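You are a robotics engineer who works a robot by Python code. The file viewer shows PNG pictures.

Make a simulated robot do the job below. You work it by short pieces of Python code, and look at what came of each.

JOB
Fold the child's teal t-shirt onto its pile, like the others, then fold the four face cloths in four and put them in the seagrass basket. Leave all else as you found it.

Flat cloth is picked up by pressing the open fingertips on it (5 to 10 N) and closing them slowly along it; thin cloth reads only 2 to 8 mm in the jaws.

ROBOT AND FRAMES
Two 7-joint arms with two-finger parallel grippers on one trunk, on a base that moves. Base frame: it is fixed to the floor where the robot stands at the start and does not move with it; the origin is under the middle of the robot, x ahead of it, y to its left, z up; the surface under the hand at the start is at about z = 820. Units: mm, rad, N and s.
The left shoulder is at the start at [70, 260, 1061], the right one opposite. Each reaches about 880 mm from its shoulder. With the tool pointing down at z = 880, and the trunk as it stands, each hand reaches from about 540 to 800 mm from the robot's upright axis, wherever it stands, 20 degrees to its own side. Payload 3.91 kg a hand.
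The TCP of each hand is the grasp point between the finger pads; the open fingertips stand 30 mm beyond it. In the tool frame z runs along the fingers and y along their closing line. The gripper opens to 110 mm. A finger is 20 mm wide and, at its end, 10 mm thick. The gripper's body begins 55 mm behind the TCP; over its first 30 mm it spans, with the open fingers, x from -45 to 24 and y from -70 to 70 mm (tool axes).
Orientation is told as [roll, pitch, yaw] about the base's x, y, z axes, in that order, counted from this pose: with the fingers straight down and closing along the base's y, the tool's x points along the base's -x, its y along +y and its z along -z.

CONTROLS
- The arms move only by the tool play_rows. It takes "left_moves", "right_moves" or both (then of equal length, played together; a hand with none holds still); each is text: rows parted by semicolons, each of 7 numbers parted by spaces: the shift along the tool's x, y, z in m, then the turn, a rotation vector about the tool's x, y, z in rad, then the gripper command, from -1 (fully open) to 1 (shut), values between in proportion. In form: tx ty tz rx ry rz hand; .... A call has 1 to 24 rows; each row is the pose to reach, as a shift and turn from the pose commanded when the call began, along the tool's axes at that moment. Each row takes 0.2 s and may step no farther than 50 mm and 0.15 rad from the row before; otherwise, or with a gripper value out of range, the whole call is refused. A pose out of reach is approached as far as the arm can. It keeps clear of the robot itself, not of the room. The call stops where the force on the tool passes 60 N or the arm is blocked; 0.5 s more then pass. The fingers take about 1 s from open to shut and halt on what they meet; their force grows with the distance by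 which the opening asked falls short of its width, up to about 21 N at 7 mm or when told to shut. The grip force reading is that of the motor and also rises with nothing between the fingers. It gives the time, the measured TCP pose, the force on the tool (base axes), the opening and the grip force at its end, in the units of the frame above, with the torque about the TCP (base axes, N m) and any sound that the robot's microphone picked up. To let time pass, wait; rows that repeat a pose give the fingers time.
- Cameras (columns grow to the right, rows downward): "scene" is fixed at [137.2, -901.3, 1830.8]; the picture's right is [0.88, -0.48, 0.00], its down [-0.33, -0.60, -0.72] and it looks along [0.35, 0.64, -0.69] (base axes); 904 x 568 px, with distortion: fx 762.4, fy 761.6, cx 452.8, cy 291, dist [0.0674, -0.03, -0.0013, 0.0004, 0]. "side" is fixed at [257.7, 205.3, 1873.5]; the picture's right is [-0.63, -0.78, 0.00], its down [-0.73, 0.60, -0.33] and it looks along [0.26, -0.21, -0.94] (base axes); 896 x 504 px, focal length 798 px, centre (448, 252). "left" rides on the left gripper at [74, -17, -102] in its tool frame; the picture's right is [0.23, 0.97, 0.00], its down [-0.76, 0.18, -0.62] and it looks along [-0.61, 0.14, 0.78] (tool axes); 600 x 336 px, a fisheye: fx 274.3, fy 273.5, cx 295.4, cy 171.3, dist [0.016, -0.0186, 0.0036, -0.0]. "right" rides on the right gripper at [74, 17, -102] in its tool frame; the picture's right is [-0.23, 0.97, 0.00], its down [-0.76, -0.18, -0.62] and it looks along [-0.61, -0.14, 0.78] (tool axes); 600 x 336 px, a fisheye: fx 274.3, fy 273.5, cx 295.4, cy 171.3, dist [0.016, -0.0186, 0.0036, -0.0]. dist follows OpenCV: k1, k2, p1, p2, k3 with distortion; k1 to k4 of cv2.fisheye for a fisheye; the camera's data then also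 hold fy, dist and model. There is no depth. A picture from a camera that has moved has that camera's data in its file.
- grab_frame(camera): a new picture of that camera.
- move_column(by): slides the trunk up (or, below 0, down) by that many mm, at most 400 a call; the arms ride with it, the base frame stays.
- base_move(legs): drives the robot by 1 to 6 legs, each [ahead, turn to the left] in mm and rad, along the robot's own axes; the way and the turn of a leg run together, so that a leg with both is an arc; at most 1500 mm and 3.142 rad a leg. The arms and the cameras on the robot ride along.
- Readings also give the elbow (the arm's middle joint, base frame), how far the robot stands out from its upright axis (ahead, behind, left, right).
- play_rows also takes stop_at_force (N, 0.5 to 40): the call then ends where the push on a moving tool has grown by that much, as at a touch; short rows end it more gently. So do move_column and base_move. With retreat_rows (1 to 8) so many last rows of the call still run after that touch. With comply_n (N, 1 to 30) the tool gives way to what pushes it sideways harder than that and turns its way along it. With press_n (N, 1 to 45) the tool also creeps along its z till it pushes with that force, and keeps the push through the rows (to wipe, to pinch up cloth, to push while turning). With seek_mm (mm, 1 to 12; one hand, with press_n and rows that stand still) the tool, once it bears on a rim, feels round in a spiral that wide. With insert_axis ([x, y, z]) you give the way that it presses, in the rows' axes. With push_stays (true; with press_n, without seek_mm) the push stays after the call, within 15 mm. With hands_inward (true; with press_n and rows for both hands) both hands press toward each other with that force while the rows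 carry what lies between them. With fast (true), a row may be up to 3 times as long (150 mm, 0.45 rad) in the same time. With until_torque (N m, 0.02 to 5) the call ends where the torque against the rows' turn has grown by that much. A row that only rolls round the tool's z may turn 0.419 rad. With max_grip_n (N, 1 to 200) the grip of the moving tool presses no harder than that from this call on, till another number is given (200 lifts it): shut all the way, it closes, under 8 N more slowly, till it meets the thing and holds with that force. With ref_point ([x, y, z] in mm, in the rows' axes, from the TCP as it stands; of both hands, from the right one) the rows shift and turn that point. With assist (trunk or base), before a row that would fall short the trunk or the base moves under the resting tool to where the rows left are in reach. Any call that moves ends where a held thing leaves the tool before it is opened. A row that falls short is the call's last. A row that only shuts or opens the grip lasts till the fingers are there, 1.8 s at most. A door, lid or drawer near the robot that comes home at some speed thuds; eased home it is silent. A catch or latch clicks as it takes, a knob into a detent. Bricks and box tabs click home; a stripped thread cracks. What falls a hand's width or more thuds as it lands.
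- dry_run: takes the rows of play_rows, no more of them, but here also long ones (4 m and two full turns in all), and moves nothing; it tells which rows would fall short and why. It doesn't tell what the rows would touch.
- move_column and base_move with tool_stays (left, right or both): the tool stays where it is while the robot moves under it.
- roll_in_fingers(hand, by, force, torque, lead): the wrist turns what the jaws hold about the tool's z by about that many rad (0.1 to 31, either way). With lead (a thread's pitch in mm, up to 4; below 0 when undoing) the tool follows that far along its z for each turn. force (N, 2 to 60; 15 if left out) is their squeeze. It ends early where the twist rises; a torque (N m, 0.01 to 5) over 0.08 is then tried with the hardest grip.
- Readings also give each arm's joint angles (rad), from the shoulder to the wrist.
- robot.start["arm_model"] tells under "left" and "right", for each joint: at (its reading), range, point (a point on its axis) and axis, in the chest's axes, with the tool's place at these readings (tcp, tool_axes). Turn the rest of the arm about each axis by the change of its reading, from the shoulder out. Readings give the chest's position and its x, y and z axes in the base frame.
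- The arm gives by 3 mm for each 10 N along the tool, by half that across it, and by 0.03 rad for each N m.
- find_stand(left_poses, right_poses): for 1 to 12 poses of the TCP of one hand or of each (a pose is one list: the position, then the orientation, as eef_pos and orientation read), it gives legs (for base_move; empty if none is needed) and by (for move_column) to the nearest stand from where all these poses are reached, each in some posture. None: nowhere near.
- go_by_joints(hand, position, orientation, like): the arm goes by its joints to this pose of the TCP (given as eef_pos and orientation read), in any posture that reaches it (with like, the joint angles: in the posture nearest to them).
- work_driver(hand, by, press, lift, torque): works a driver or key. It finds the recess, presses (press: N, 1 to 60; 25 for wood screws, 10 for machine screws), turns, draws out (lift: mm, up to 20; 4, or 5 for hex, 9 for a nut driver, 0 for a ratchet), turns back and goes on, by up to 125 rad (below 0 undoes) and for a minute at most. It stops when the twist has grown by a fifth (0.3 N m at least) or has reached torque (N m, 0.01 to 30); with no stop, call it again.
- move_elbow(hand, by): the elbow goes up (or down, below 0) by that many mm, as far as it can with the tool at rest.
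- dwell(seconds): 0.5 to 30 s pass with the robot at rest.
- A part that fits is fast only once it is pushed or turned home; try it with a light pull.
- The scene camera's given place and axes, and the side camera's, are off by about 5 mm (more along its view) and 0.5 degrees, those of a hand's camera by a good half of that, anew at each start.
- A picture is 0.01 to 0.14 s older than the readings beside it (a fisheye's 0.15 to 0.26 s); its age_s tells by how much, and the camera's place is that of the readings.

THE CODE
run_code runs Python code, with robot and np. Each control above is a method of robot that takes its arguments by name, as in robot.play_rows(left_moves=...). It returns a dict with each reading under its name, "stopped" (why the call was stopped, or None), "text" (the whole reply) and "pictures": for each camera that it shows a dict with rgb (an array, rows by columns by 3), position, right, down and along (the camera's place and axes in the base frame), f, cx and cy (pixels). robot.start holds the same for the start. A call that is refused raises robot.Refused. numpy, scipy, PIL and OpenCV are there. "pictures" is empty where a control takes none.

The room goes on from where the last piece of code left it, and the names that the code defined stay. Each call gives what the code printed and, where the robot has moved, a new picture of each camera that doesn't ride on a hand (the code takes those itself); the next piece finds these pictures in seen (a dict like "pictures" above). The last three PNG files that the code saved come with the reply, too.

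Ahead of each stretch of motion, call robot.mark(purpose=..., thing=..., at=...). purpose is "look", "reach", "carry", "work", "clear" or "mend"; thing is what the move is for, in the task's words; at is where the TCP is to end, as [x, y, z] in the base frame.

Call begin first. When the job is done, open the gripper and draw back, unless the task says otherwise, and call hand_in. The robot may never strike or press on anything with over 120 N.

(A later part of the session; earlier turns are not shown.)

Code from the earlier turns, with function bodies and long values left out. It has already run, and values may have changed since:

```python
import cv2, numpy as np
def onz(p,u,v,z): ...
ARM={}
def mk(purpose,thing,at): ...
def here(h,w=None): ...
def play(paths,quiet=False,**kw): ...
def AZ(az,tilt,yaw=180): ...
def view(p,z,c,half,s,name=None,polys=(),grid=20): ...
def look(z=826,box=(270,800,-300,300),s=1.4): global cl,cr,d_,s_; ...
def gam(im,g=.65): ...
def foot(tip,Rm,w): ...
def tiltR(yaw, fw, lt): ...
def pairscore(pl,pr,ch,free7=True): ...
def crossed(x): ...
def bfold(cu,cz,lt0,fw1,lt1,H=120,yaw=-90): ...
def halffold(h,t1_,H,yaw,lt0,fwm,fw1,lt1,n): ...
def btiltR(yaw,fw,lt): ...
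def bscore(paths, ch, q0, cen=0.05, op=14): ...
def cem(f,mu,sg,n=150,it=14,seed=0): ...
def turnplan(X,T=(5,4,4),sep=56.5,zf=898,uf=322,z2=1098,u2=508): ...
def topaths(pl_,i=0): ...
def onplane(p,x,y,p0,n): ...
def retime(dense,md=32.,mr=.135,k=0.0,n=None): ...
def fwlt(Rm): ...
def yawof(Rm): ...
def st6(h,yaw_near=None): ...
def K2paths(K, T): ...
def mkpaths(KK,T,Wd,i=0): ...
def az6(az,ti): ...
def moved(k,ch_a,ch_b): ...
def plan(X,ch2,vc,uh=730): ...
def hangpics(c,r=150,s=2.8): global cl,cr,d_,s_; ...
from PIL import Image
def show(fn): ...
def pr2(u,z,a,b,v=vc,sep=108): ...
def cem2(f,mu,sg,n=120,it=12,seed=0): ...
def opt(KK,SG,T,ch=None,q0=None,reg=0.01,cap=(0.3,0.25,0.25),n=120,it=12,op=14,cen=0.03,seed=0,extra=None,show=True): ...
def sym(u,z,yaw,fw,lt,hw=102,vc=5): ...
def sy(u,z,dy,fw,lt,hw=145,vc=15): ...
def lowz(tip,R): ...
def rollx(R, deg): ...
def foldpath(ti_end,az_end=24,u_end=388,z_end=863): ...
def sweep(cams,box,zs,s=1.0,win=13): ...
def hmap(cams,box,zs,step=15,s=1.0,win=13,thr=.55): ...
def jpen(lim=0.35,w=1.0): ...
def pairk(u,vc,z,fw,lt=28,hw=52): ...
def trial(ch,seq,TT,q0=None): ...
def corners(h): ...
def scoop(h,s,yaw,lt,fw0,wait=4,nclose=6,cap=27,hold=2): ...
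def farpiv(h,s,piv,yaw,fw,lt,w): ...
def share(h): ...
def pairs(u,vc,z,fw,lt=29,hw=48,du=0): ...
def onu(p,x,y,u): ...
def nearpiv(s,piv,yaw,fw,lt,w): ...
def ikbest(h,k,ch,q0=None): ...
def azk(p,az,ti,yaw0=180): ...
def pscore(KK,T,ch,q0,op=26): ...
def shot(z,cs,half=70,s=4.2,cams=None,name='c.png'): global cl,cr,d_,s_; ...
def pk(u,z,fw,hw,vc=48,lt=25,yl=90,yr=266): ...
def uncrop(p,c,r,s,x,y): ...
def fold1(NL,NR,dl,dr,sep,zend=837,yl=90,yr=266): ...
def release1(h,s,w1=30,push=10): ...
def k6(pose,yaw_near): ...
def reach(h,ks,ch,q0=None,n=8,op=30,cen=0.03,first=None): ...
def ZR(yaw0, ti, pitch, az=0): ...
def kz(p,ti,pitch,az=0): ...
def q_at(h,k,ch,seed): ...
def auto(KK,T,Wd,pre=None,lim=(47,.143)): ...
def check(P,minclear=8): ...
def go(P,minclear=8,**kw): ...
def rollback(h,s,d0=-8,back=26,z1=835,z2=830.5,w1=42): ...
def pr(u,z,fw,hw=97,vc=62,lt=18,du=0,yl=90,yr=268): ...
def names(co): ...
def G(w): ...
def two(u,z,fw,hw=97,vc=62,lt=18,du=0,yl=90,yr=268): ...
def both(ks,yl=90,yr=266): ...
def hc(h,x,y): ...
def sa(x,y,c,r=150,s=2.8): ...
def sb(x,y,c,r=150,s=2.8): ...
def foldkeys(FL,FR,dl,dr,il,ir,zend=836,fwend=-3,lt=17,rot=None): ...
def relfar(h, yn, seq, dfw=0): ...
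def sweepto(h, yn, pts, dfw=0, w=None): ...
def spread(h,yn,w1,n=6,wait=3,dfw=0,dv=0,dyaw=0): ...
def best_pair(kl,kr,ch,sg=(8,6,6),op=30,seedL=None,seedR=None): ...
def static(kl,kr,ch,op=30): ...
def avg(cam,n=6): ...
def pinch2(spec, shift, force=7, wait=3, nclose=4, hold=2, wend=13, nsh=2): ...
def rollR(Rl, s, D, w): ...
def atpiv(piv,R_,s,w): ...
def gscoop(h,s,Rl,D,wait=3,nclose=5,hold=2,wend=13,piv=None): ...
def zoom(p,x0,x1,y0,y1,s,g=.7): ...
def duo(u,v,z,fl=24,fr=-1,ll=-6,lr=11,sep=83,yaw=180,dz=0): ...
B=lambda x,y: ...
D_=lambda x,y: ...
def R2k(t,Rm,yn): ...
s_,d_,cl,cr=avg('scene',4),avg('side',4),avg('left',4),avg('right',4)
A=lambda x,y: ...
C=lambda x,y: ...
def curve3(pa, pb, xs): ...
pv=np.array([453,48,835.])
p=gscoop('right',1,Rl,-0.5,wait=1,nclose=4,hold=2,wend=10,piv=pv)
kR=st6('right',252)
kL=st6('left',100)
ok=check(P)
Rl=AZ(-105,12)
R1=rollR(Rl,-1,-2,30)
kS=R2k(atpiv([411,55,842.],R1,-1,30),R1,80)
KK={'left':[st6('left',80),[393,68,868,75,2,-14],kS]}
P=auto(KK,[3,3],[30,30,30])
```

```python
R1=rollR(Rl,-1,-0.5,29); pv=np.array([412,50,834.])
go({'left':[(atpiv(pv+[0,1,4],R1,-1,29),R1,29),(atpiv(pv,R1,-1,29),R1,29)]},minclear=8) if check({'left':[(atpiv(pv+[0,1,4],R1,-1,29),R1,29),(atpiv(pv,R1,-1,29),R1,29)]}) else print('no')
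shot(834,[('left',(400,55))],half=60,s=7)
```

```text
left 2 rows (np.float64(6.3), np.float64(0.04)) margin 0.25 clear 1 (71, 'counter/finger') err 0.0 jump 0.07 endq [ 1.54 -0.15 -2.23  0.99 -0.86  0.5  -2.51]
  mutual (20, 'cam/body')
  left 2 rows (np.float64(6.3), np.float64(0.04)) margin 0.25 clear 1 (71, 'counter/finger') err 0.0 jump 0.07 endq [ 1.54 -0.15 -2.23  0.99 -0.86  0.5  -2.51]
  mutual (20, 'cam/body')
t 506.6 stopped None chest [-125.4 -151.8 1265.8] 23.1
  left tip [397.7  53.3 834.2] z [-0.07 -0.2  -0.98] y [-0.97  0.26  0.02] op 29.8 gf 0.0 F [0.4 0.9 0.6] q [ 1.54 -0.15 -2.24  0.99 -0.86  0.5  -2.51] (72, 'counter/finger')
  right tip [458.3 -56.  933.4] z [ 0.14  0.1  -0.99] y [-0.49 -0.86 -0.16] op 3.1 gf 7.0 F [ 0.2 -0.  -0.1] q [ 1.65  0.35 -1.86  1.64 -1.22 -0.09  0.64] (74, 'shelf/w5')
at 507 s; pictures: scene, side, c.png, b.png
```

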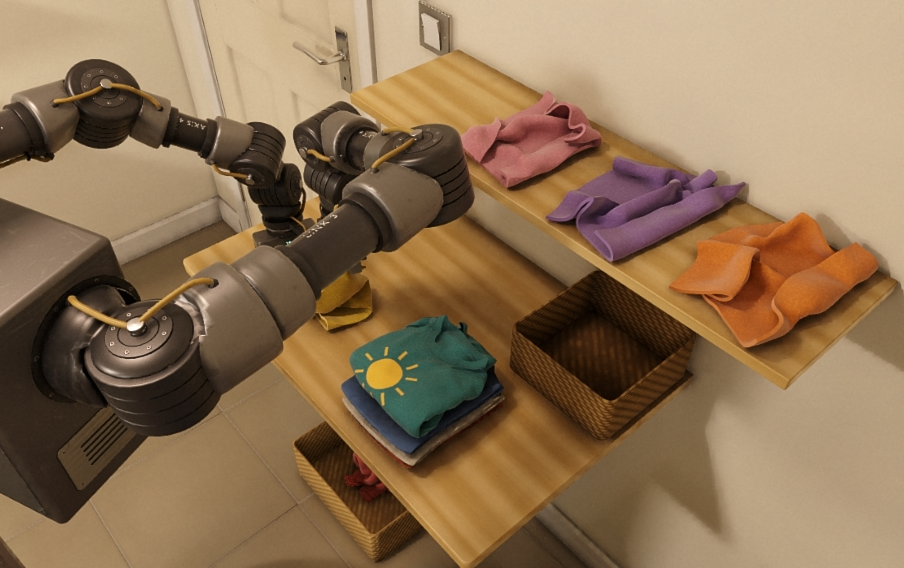

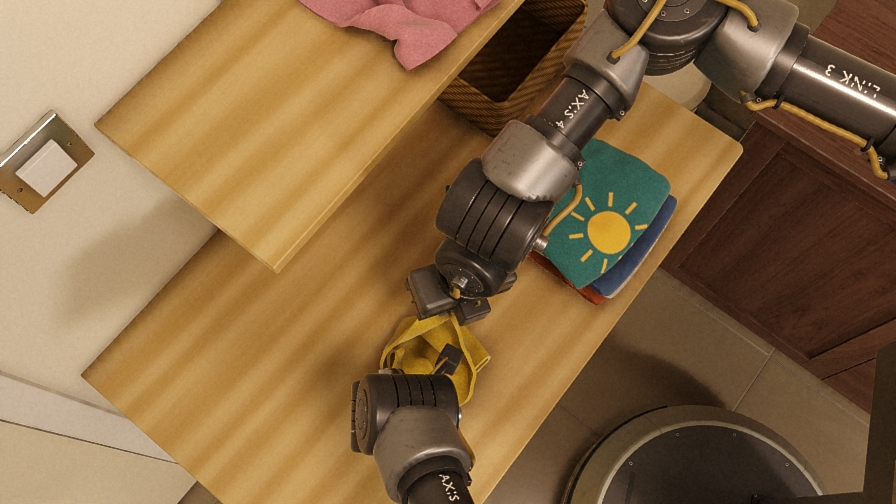

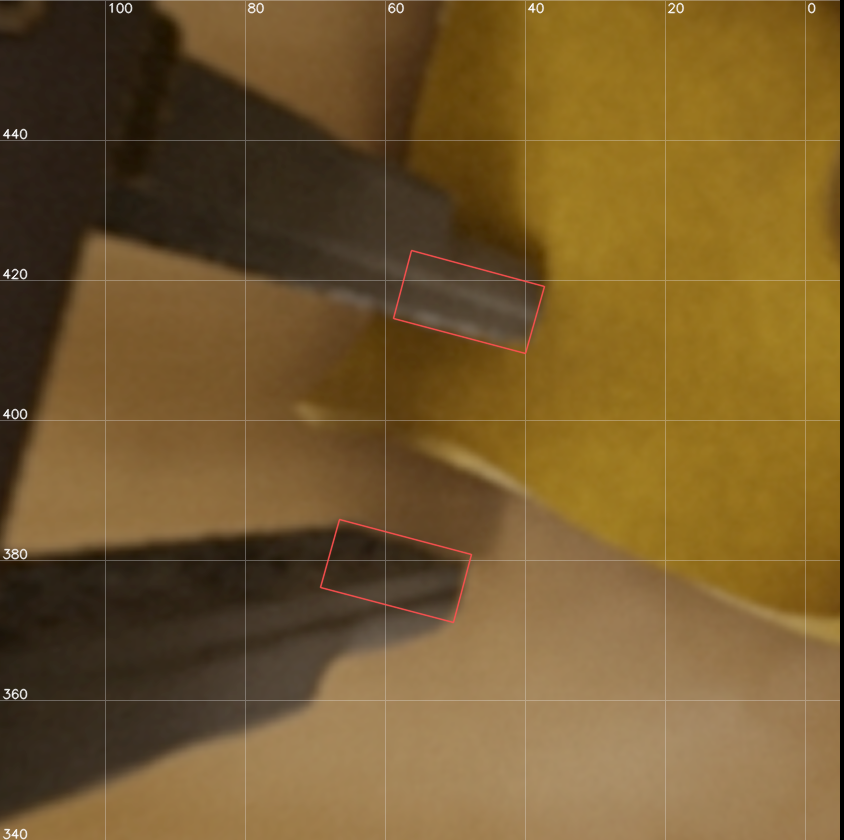

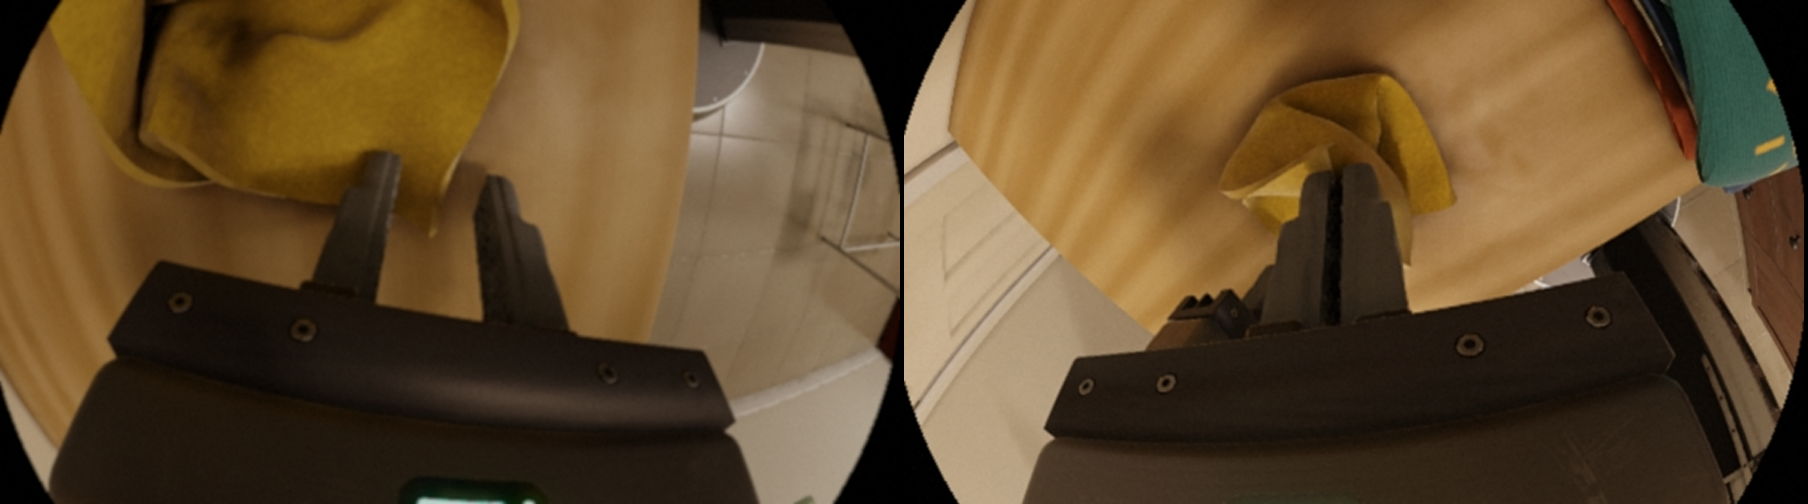

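```python
pv=np.array([412,48.5,831.3]); p=gscoop('left',-1,Rl,0.5,wait=2,nclose=4,hold=2,wend=10,piv=pv)
mk('mend','yellow face cloth: grip the second corner',[410,49,831]); play({'left':p})
shot(836,[('left',(400,55))],half=60,s=7)
```

```text
t 508.4 stopped None chest [-125.8 -151.3 1265.8] 23.1
  left tip [408.3  50.3 831.6] z [-0.03 -0.21 -0.98] y [-0.97  0.25 -0.03] op 3.2 gf 8.6 F [0.2 0.7 1.1] q [ 1.53 -0.15 -2.24  0.98 -0.83  0.48 -2.51] (68, 'counter/finger')
  right tip [458.  -55.5 933.5] z [ 0.14  0.1  -0.99] y [-0.49 -0.86 -0.16] op 3.1 gf 7.4 F [ 0.1 -0.  -0.1] q [ 1.65  0.35 -1.86  1.64 -1.22 -0.09  0.64] (74, 'shelf/w5')
at 509 s; pictures: scene, side, c.png, b.png
```

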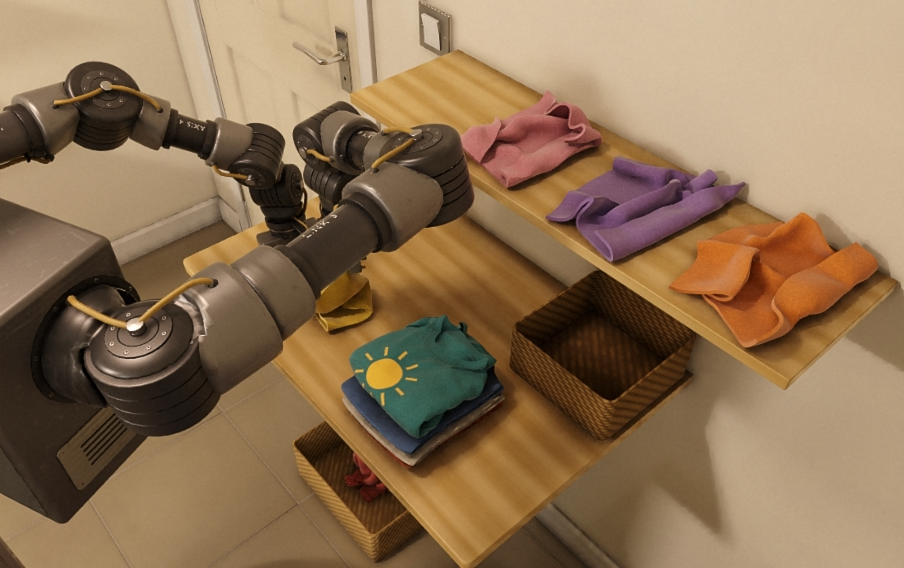

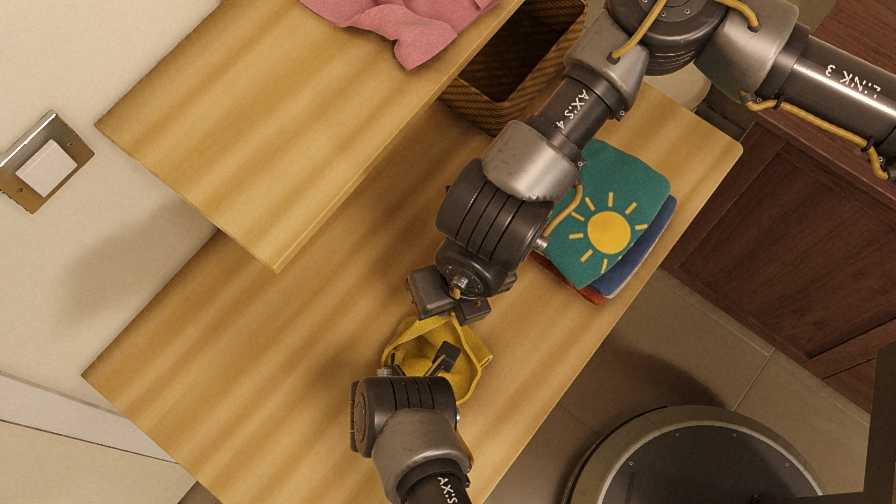

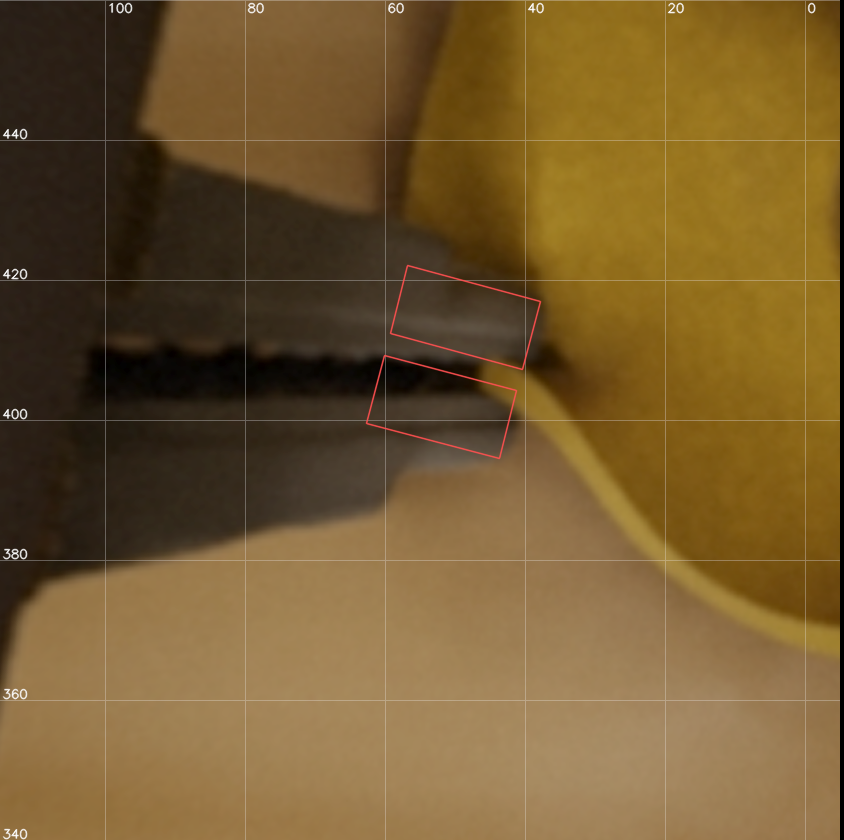

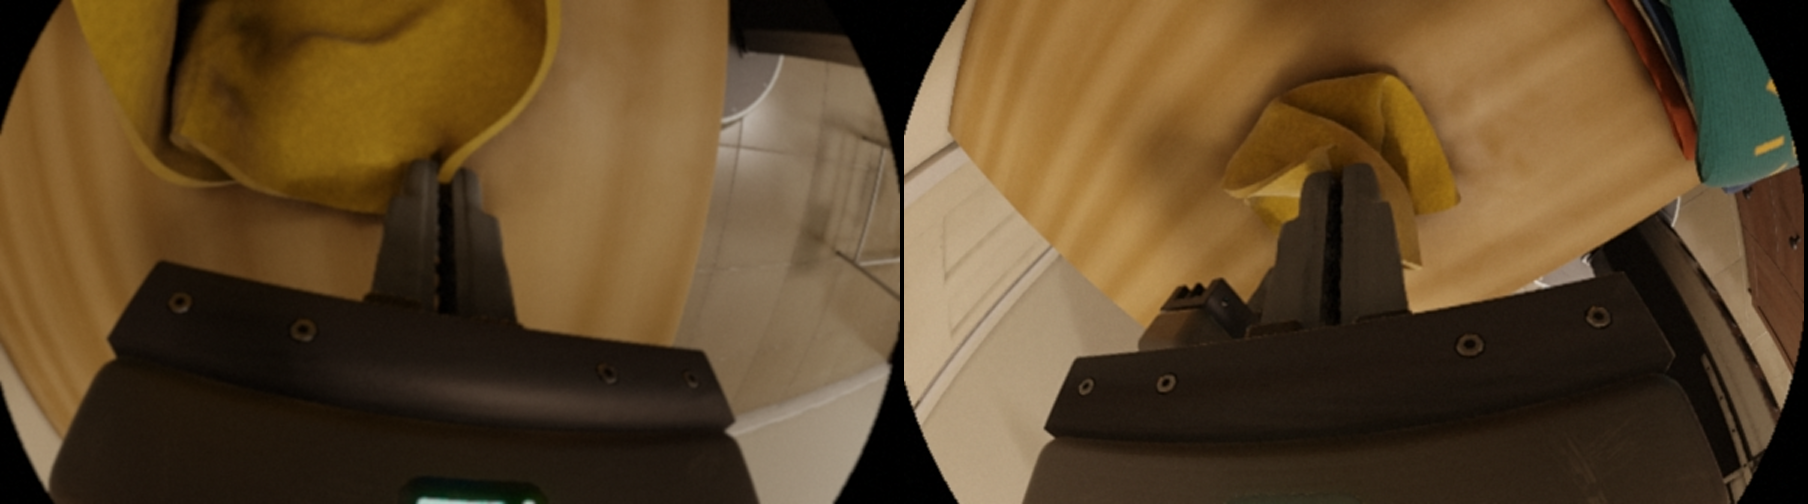

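```python
kL,kR=st6('left',80),st6('right',150)
def duo1(u,z,fw,vc=70,hw=101,ll=-13,lr=2,yl=90,yr=90): return [u,vc+hw,z,yl,fw,ll],[u,vc-hw,z,yr,fw,lr]
ks=[([385,100,925,82,2,-13],[420,-52,985,122,8,4]),duo1(350,1075,10),duo1(378,1045,12),duo1(425,992,14),duo1(472,935,17),duo1(425,905,25),duo1(385,872,34),duo1(368,842,40)]
KK=both(ks,80,150); SG={h:[[0]*6]+[[0,0,0,2,6,2]]*8 for h in ARM}
T=[5,6,2,3,4,3,3,3]
K1,Q1=opt(KK,SG,T,n=80,it=8)
```

```text
score -0.008 [[0.73 0.57 0.3  0.53 0.26]]
left [[408, 50, 832, 75, -2, -12], [385, 100, 925, 82, 16, -13], [350, 171, 1075, 89, 13, -13], [378, 171, 1045, 89, 13, -13], [425, 171, 992, 89, 18, -12], [472, 171, 935, 90, 18, -15], [425, 171, 905, 88, 28, -13], [385, 171, 872, 90, 34, -13], [368, 171, 842, 91, 33, -12]] endq [ 1.47  0.48 -2.11  1.75 -0.44 -0.44 -2.46]
right [[458, -56, 934, 150, 8, 6], [420, -52, 985, 122, 11, 7], [350, -31, 1075, 92, -1, 8], [378, -31, 1045, 89, 9, 3], [425, -31, 992, 89, 13, 1], [472, -31, 935, 89, 22, 2], [425, -31, 905, 87, 23, 2], [385, -31, 872, 91, 28, 4], [368, -31, 842, 90, 29, 3]] endq [ 1.59 -0.1  -2.25  1.82 -1.24 -0.55  2.39]
at 509 s; pictures: none, as the robot has not moved
```

```python
KA={h:K1[h][:3].copy() for h in K1}; KA['left'][2][4]=8; KA['right'][2][4]=5; KA['right'][2][5]=4; KA['left'][1][4]=8
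P=auto(KA,[5,7],[0]*3); mk('mend','yellow face cloth: let it hang open',[350,70,1075]); go(P)
hangpics((350,70,950),r=150,s=2.8)
```

```text
left 12 rows (np.float64(25.5), np.float64(0.051)) margin 0.34 clear 0 (85, 'counter/finger') err 0.0 jump 0.15 endq [ 2.    0.38 -1.98  1.66 -1.02  0.4  -2.2 ]
  right 12 rows (np.float64(18.2), np.float64(0.106)) margin 0.16 clear 0 (80, 'shelf/cam') err 0.0 jump 0.15 endq [ 1.99  0.23 -1.8   1.93 -1.29  0.23  2.06]
  mutual (22, 'cam/body')
t 512.2 stopped None chest [-125.3 -151.2 1266.1] 23.1
  left tip [ 350.3  170.1 1074.4] z [ 0.14 -0.22 -0.97] y [-0.99  0.   -0.14] op 3.2 gf 8.0 F [0.7 0.9 0.1] q [ 2.    0.38 -1.99  1.67 -1.    0.4  -2.19] (190, 'shelf/body')
  right tip [ 349.2  -31.  1074.6] z [ 0.09  0.07 -0.99] y [-0.99 -0.04 -0.1 ] op 3.1 gf 7.7 F [ 0.1 -0.  -0.2] q [ 2.05  0.21 -1.89  1.94 -1.19  0.25  2.09] (146, 'shelf/body')
at 514 s; pictures: scene, side, a.png, b.png
```

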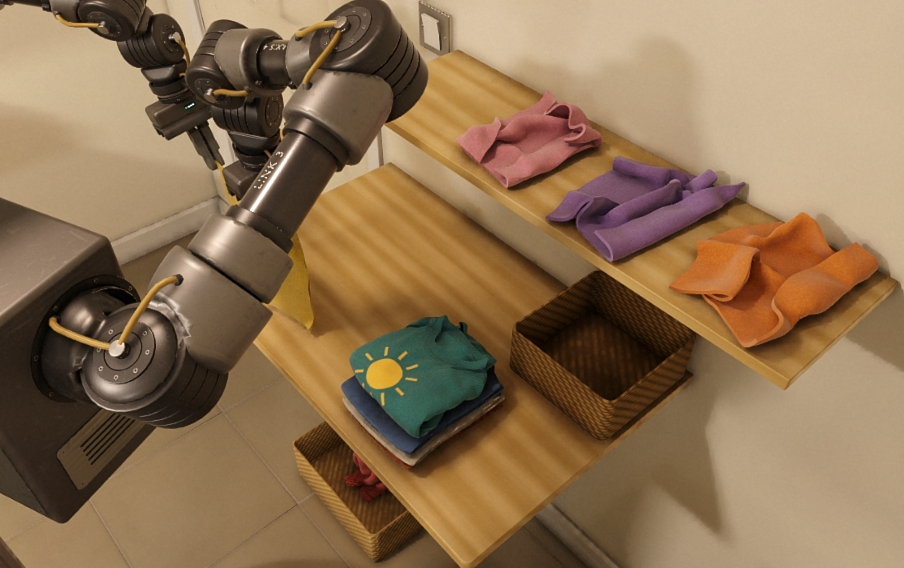

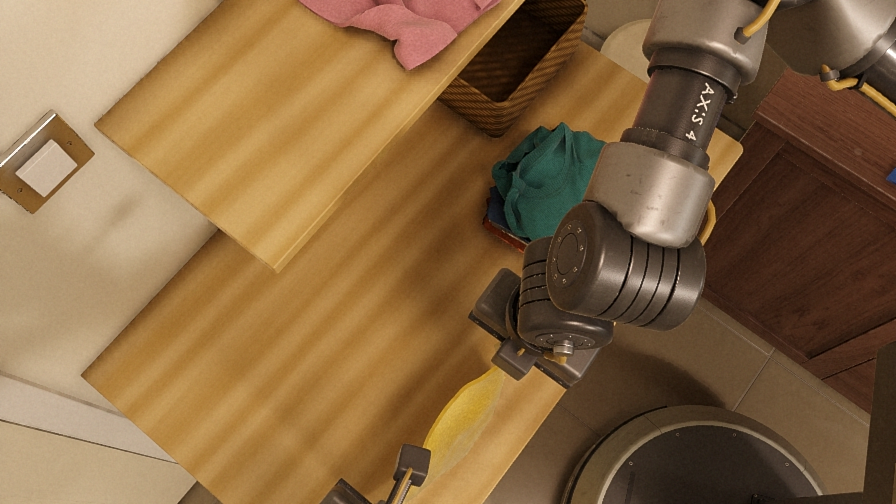

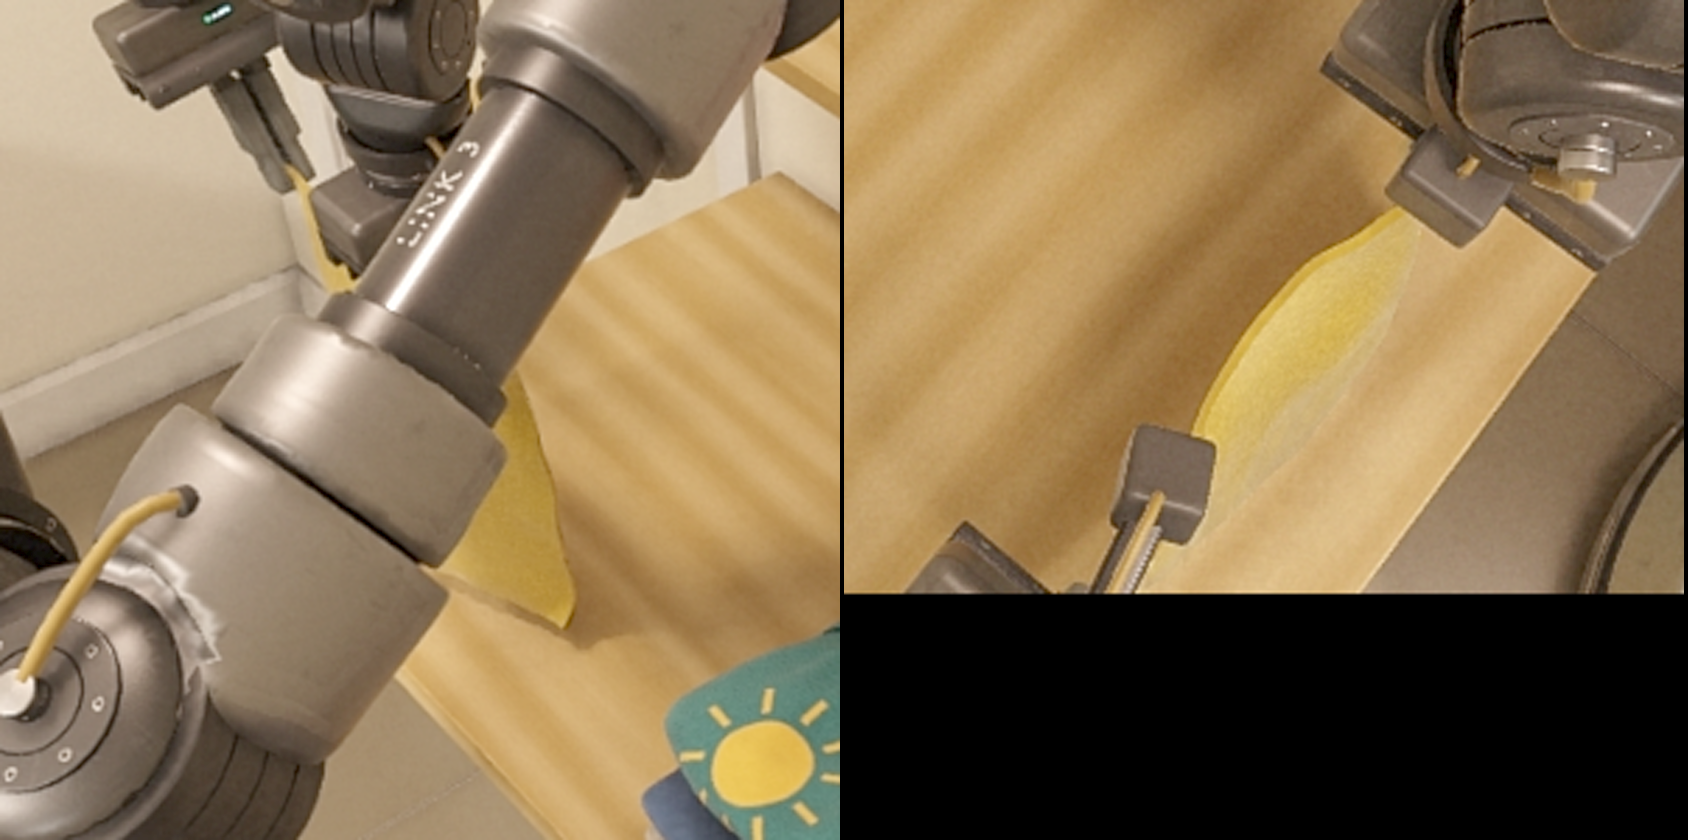

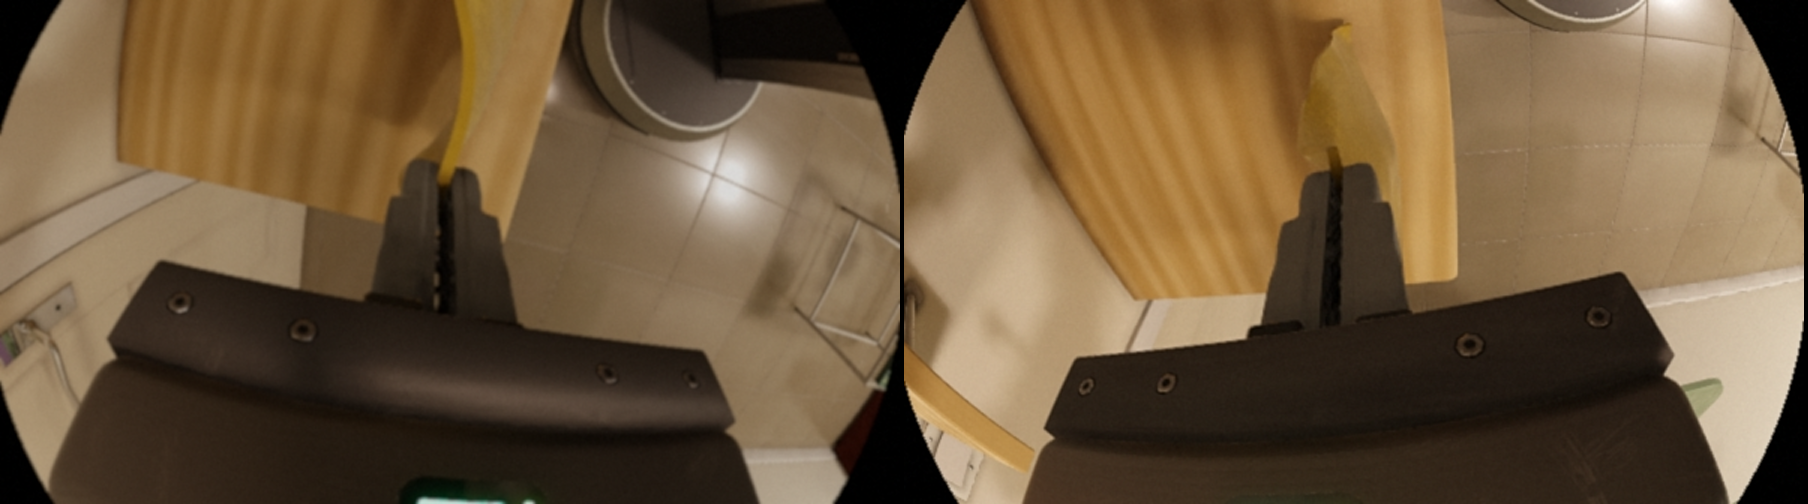

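```python
ks=[duo1(385,1055,10,hw=103),duo1(432,1000,14,hw=104),duo1(480,936,20,hw=104)]
P=auto(both(ks,90,90),[3,4,5],[0]*4); mk('work','yellow face cloth: lay its lower half',[480,70,936]); go(P)
look(825,(280,560,-100,240),2.6)
```

```text
left 12 rows (np.float64(19.2), np.float64(0.022)) margin 0.48 clear 10 (118, 'shelf/cam') err 0.0 jump 0.04 endq [ 1.68  0.19 -2.09  1.19 -0.72  0.23 -2.4 ]
  right 12 rows (np.float64(19.2), np.float64(0.04)) margin 0.27 clear 7 (88, 'shelf/body') err 0.0 jump 0.04 endq [ 1.82  0.13 -2.2   1.63 -1.04 -0.13  1.89]
  mutual (91, 'cam/w6')
t 517.4 stopped None chest [-125.4 -151.6 1266. ] 23.1
  left tip [479.2 174.5 935.6] z [ 0.33 -0.21 -0.92] y [-0.94 -0.04 -0.33] op 3.2 gf 8.4 F [0.1 0.5 0.3] q [ 1.68  0.18 -2.09  1.18 -0.73  0.23 -2.4 ] (120, 'shelf/cam')
  right tip [478.8 -34.2 935.6] z [ 0.33  0.04 -0.94] y [-0.94  0.01 -0.33] op 3.1 gf 7.6 F [-0.1 -0.2 -0.3] q [ 1.79  0.15 -2.14  1.62 -1.09 -0.15  1.86] (99, 'shelf/w6')
at 518 s; pictures: scene, side, a.png, b.png
```

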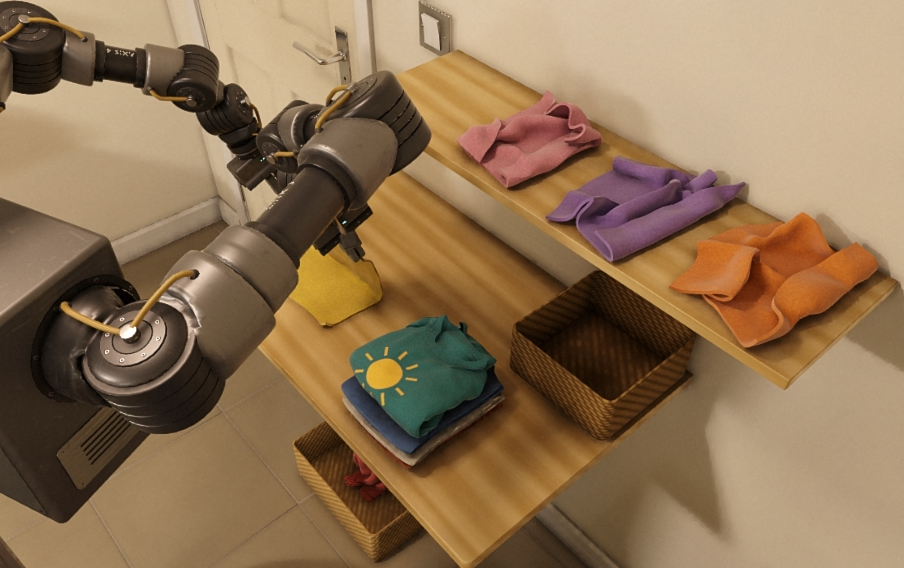

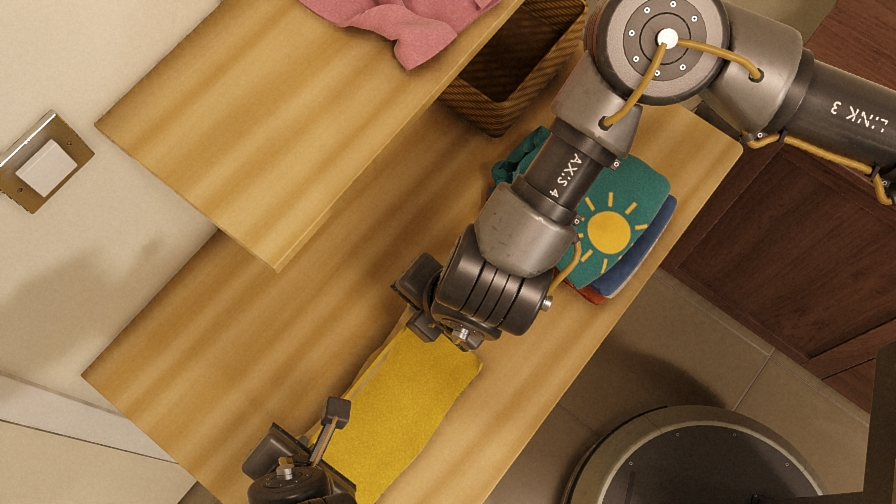

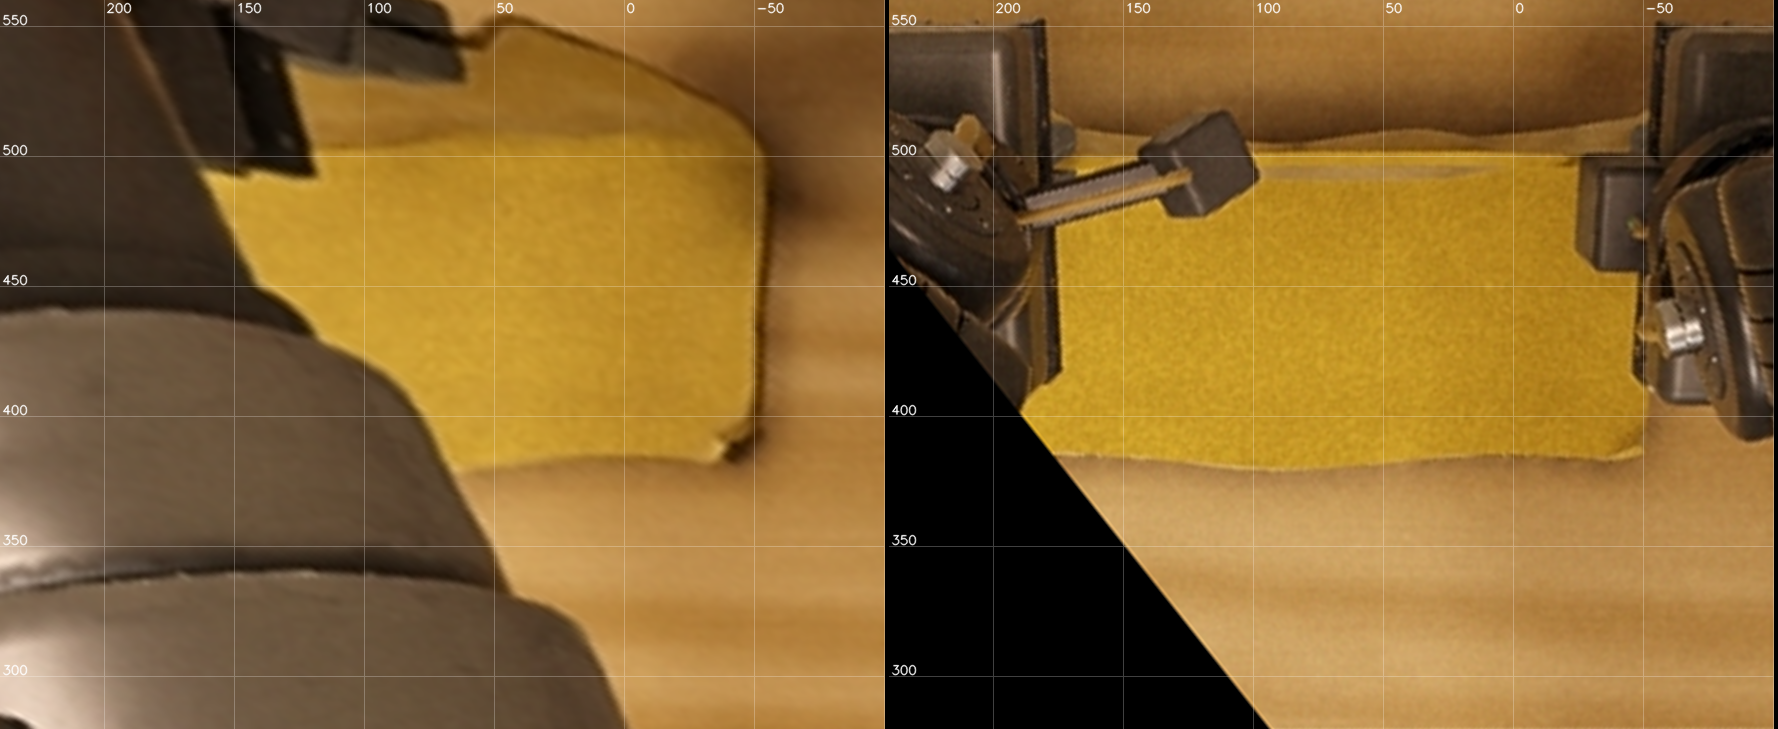

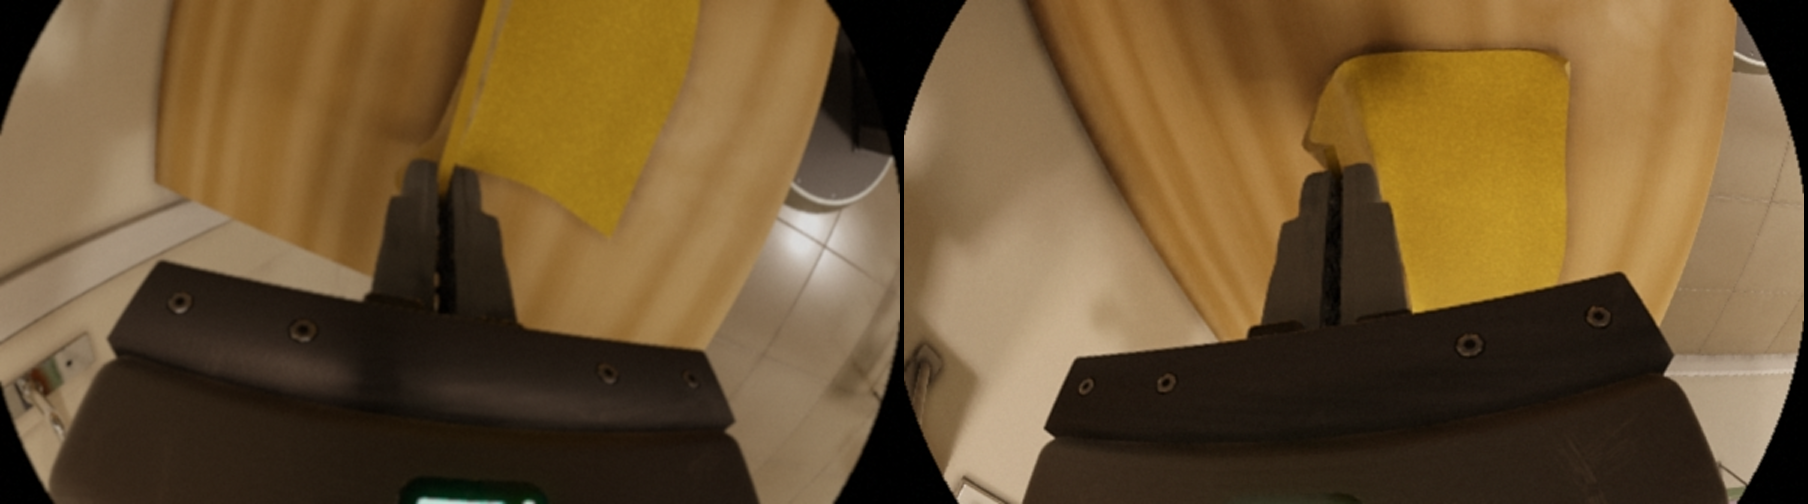

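```python
NL=onz(*hc('left',612,238),825); NR=onz(*hc('right',1570,62),828); print(NL.round(),NR.round(), onz(*hc('left',500,172),825).round())
kL,kR=st6('left',90),st6('right',90)
vl=NL[1]-20; vr=NR[1]+19; vc_=(vl+vr)/2; hw_=min(104,(vl-vr)/2); print(vl,vr)
ul,ur=NL[0]+15,385+15
KK={'left':[kL,[450,(kL[1]+vc_+hw_)/2,908,90,26,-13],[ul+14,vc_+hw_,870,90,32,-13],[ul,vc_+hw_,841,90,35,-13]],
    'right':[kR,[450,(kR[1]+vc_-hw_)/2,908,90,24,2],[ur+14,vc_-hw_,870,90,29,3],[ur,vc_-hw_,841,90,31,3]]}
P=auto(KK,[3,3,3],[0]*4); ok=check(P)
```

```text
[388. 199. 825.] [386. -46. 828.] [469. 184. 825.]
178.56330068712782 -27.070728345650934
  left 9 rows (np.float64(19.3), np.float64(0.038)) margin 0.45 clear 8 (51, 'counter/body') err 0.0 jump 0.09 endq [ 1.46  0.45 -2.12  1.63 -0.37 -0.37 -2.53]
  right 9 rows (np.float64(20.0), np.float64(0.033)) margin 0.27 clear 8 (53, 'pile/cam') err 0.0 jump 0.07 endq [ 1.58 -0.07 -2.26  1.75 -1.19 -0.56  2.28]
  mutual (89, 'cam/w6')
at 518 s; pictures: none, as the robot has not moved
```

```python
for h in KK:
    for k_ in KK[h][2:]: k_[1]+=(-0.5 if h=='left' else -2.5)
P=auto(KK,[3,3,3],[0]*4); mk('work','yellow face cloth: first fold',[401,74,841]); go(P)
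shot(828,[('left',(420,160)),('right',(420,-10))],half=75,s=5.5)
```

```text
left 9 rows (np.float64(19.3), np.float64(0.038)) margin 0.45 clear 8 (51, 'counter/body') err 0.0 jump 0.09 endq [ 1.46  0.44 -2.12  1.63 -0.37 -0.37 -2.53]
  right 9 rows (np.float64(20.0), np.float64(0.033)) margin 0.27 clear 8 (51, 'pile/cam') err 0.0 jump 0.07 endq [ 1.59 -0.06 -2.26  1.75 -1.19 -0.56  2.28]
  mutual (89, 'cam/w6')
t 520.5 stopped None chest [-125.8 -151.  1265.1] 23.1
  left tip [402.6 178.1 840.9] z [ 0.57 -0.19 -0.8 ] y [-0.82 -0.06 -0.57] op 3.2 gf 7.9 F [0.3 0.6 0.4] q [ 1.47  0.44 -2.13  1.63 -0.36 -0.37 -2.52] (51, 'counter/body')
  right tip [401.1 -29.7 840.7] z [ 0.52  0.04 -0.85] y [-0.85  0.01 -0.52] op 3.1 gf 7.8 F [-0.2 -0.2  0.3] q [ 1.59 -0.07 -2.27  1.75 -1.2  -0.56  2.29] (51, 'pile/cam')
at 521 s; pictures: scene, side, c.png, b.png
```

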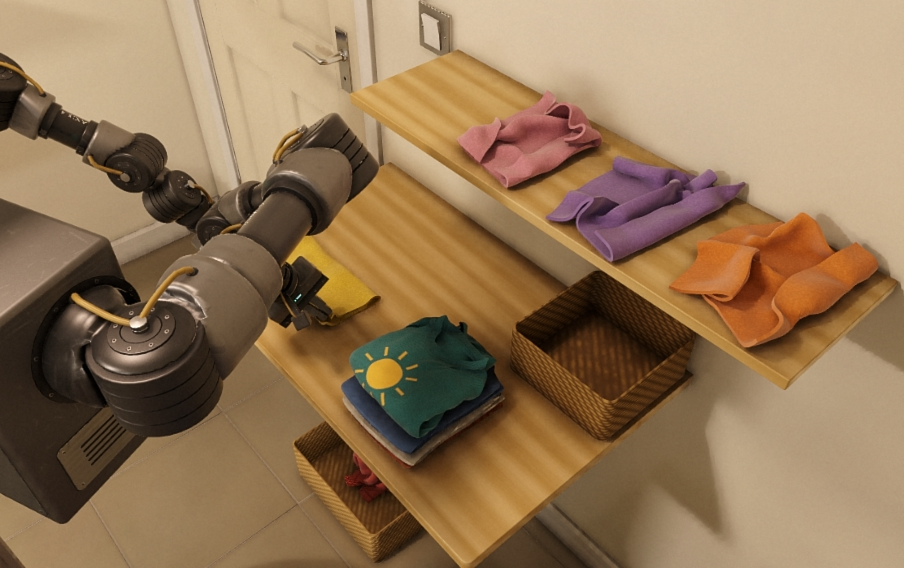

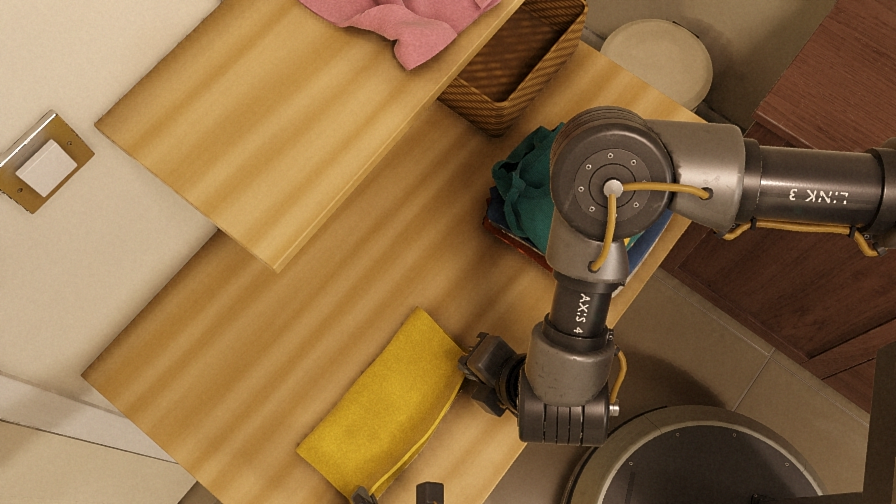

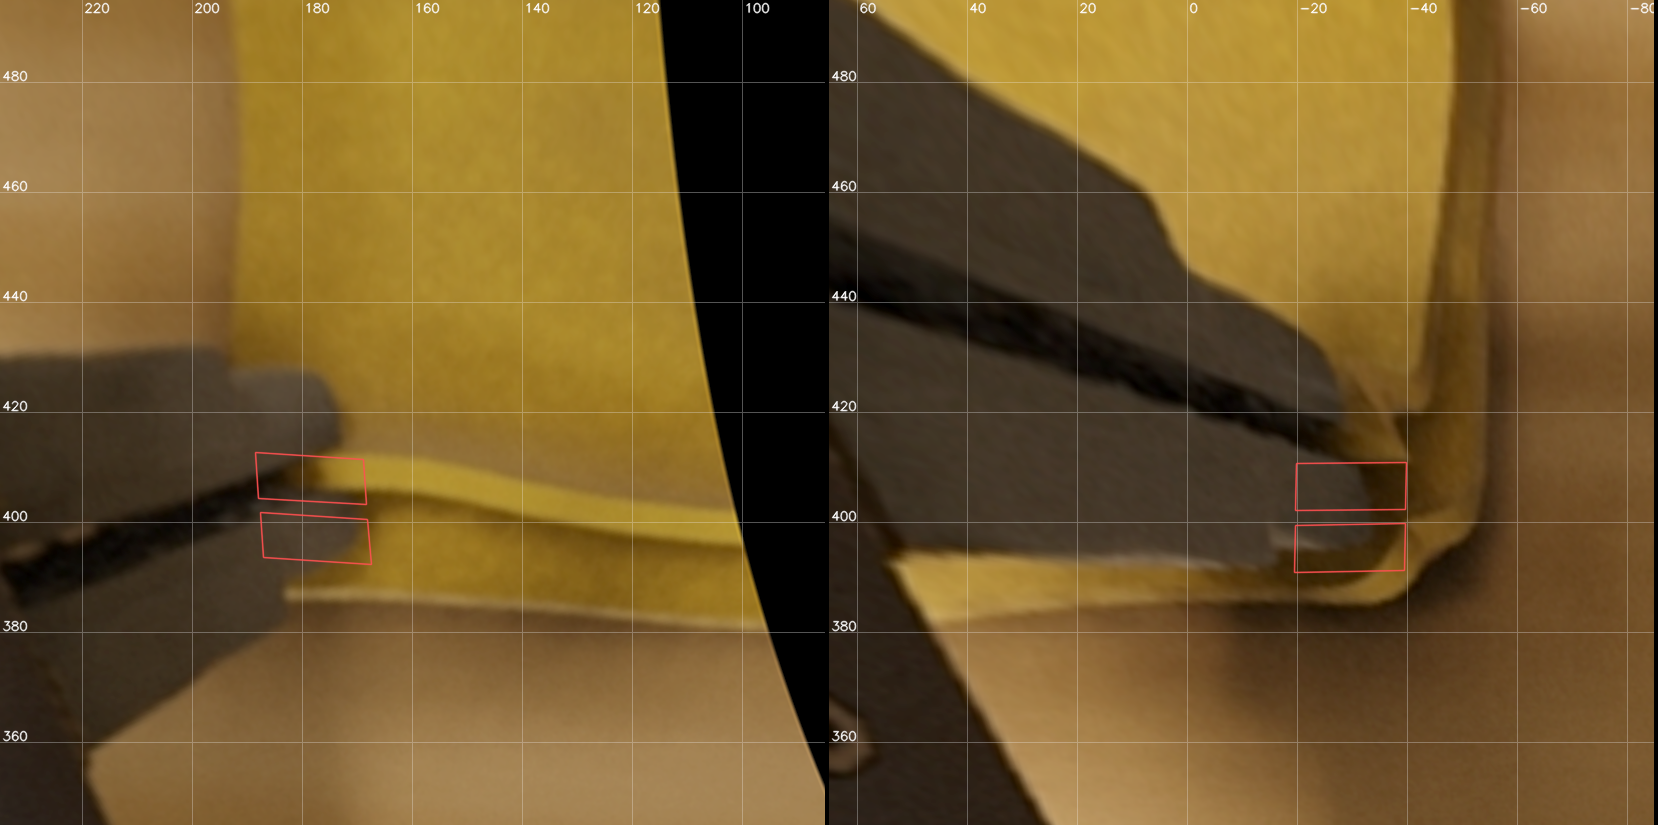

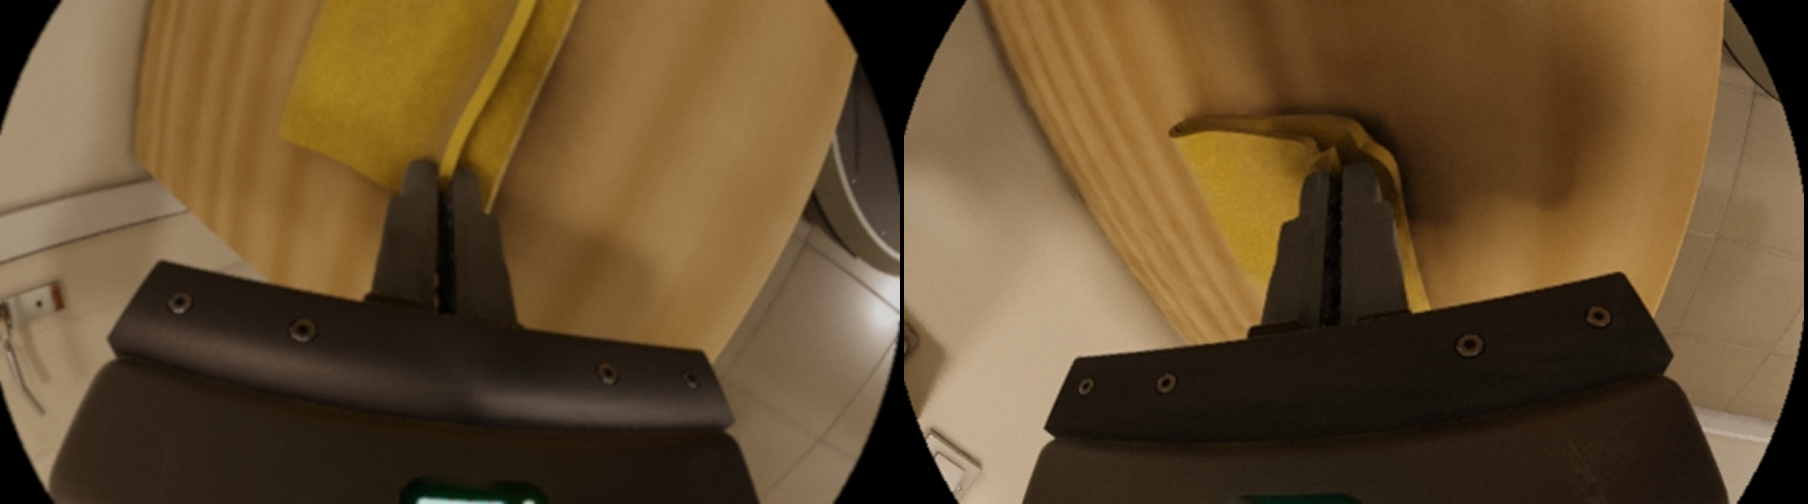

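```python
kL,kR=st6('left',90),st6('right',90)
Rl2=AZ(0,10); R1=rollR(Rl2,1,5,32); kS=R2k(atpiv([446,173,850.],R1,1,32),R1,180); print(kS.round(1))
KK={'left':[kL,[400,178,847,90,35,-13],[388,181,872,95,31,-13],[425,186,885,150,16,-10],kS],
    'right':[kR,[399,-30,847,90,31,3],[386,-32,872,95,29,4],[385,-75,950,140,22,8],[385,-110,1000,180,20,10]]}
P=auto(KK,[2,2,6,4],{'left':[0,22,26,32,32],'right':[0,22,26,36,40]}); ok=check(P)
if ok:
    mk('reach','yellow face cloth: left end of the strip',kS[:3]); go(P)
    look(829,(300,600,-110,270),2.3)
    Image.fromarray(gam(view(cl,829,(446,170),90,4.6,polys=foot(*here('left'))),.8)).save('c.png')
```

```text
[446.3 188.9 848.1 179.4  10.   -7.1]
  left 19 rows (np.float64(14.7), np.float64(0.129)) margin 0.42 clear 0 (53, 'counter/body') err 0.0 jump 0.11 endq [ 1.44  0.12 -1.85  0.92 -1.05  0.11 -1.13]
  right 19 rows (np.float64(15.3), np.float64(0.126)) margin 0.25 clear 0 (52, 'pile/cam') err 0.0 jump 0.13 endq [ 2.03  0.32 -2.18  2.27 -1.04 -0.31  0.67]
  mutual (93, 'cam/w6')
  left 19 rows (np.float64(14.7), np.float64(0.129)) margin 0.42 clear 0 (53, 'counter/body') err 0.0 jump 0.11 endq [ 1.44  0.12 -1.85  0.92 -1.05  0.11 -1.13]
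  right 19 rows (np.float64(15.3), np.float64(0.126)) margin 0.25 clear 0 (52, 'pile/cam') err 0.0 jump 0.13 endq [ 2.03  0.32 -2.18  2.27 -1.04 -0.31  0.67]
  mutual (93, 'cam/w6')
t 524.9 stopped None chest [-125.7 -151.  1266.4] 23.1
  left tip [446.6 188.2 848.7] z [ 0.17 -0.12 -0.98] y [-0.02 -0.99  0.12] op 30.8 gf 0.0 F [0.3 0.7 0.2] q [ 1.44  0.12 -1.86  0.92 -1.04  0.12 -1.13] (83, 'counter/finger')
  right tip [ 385.7 -110.7  999.6] z [ 0.34  0.17 -0.93] y [ 0.03 -0.99 -0.17] op 39.6 gf 0.0 F [ 0.1 -0.2 -0.2] q [ 2.03  0.32 -2.19  2.27 -1.03 -0.31  0.67] (116, 'shelf/cam')
at 525 s; pictures: scene, side, a.png, b.png, c.png
```

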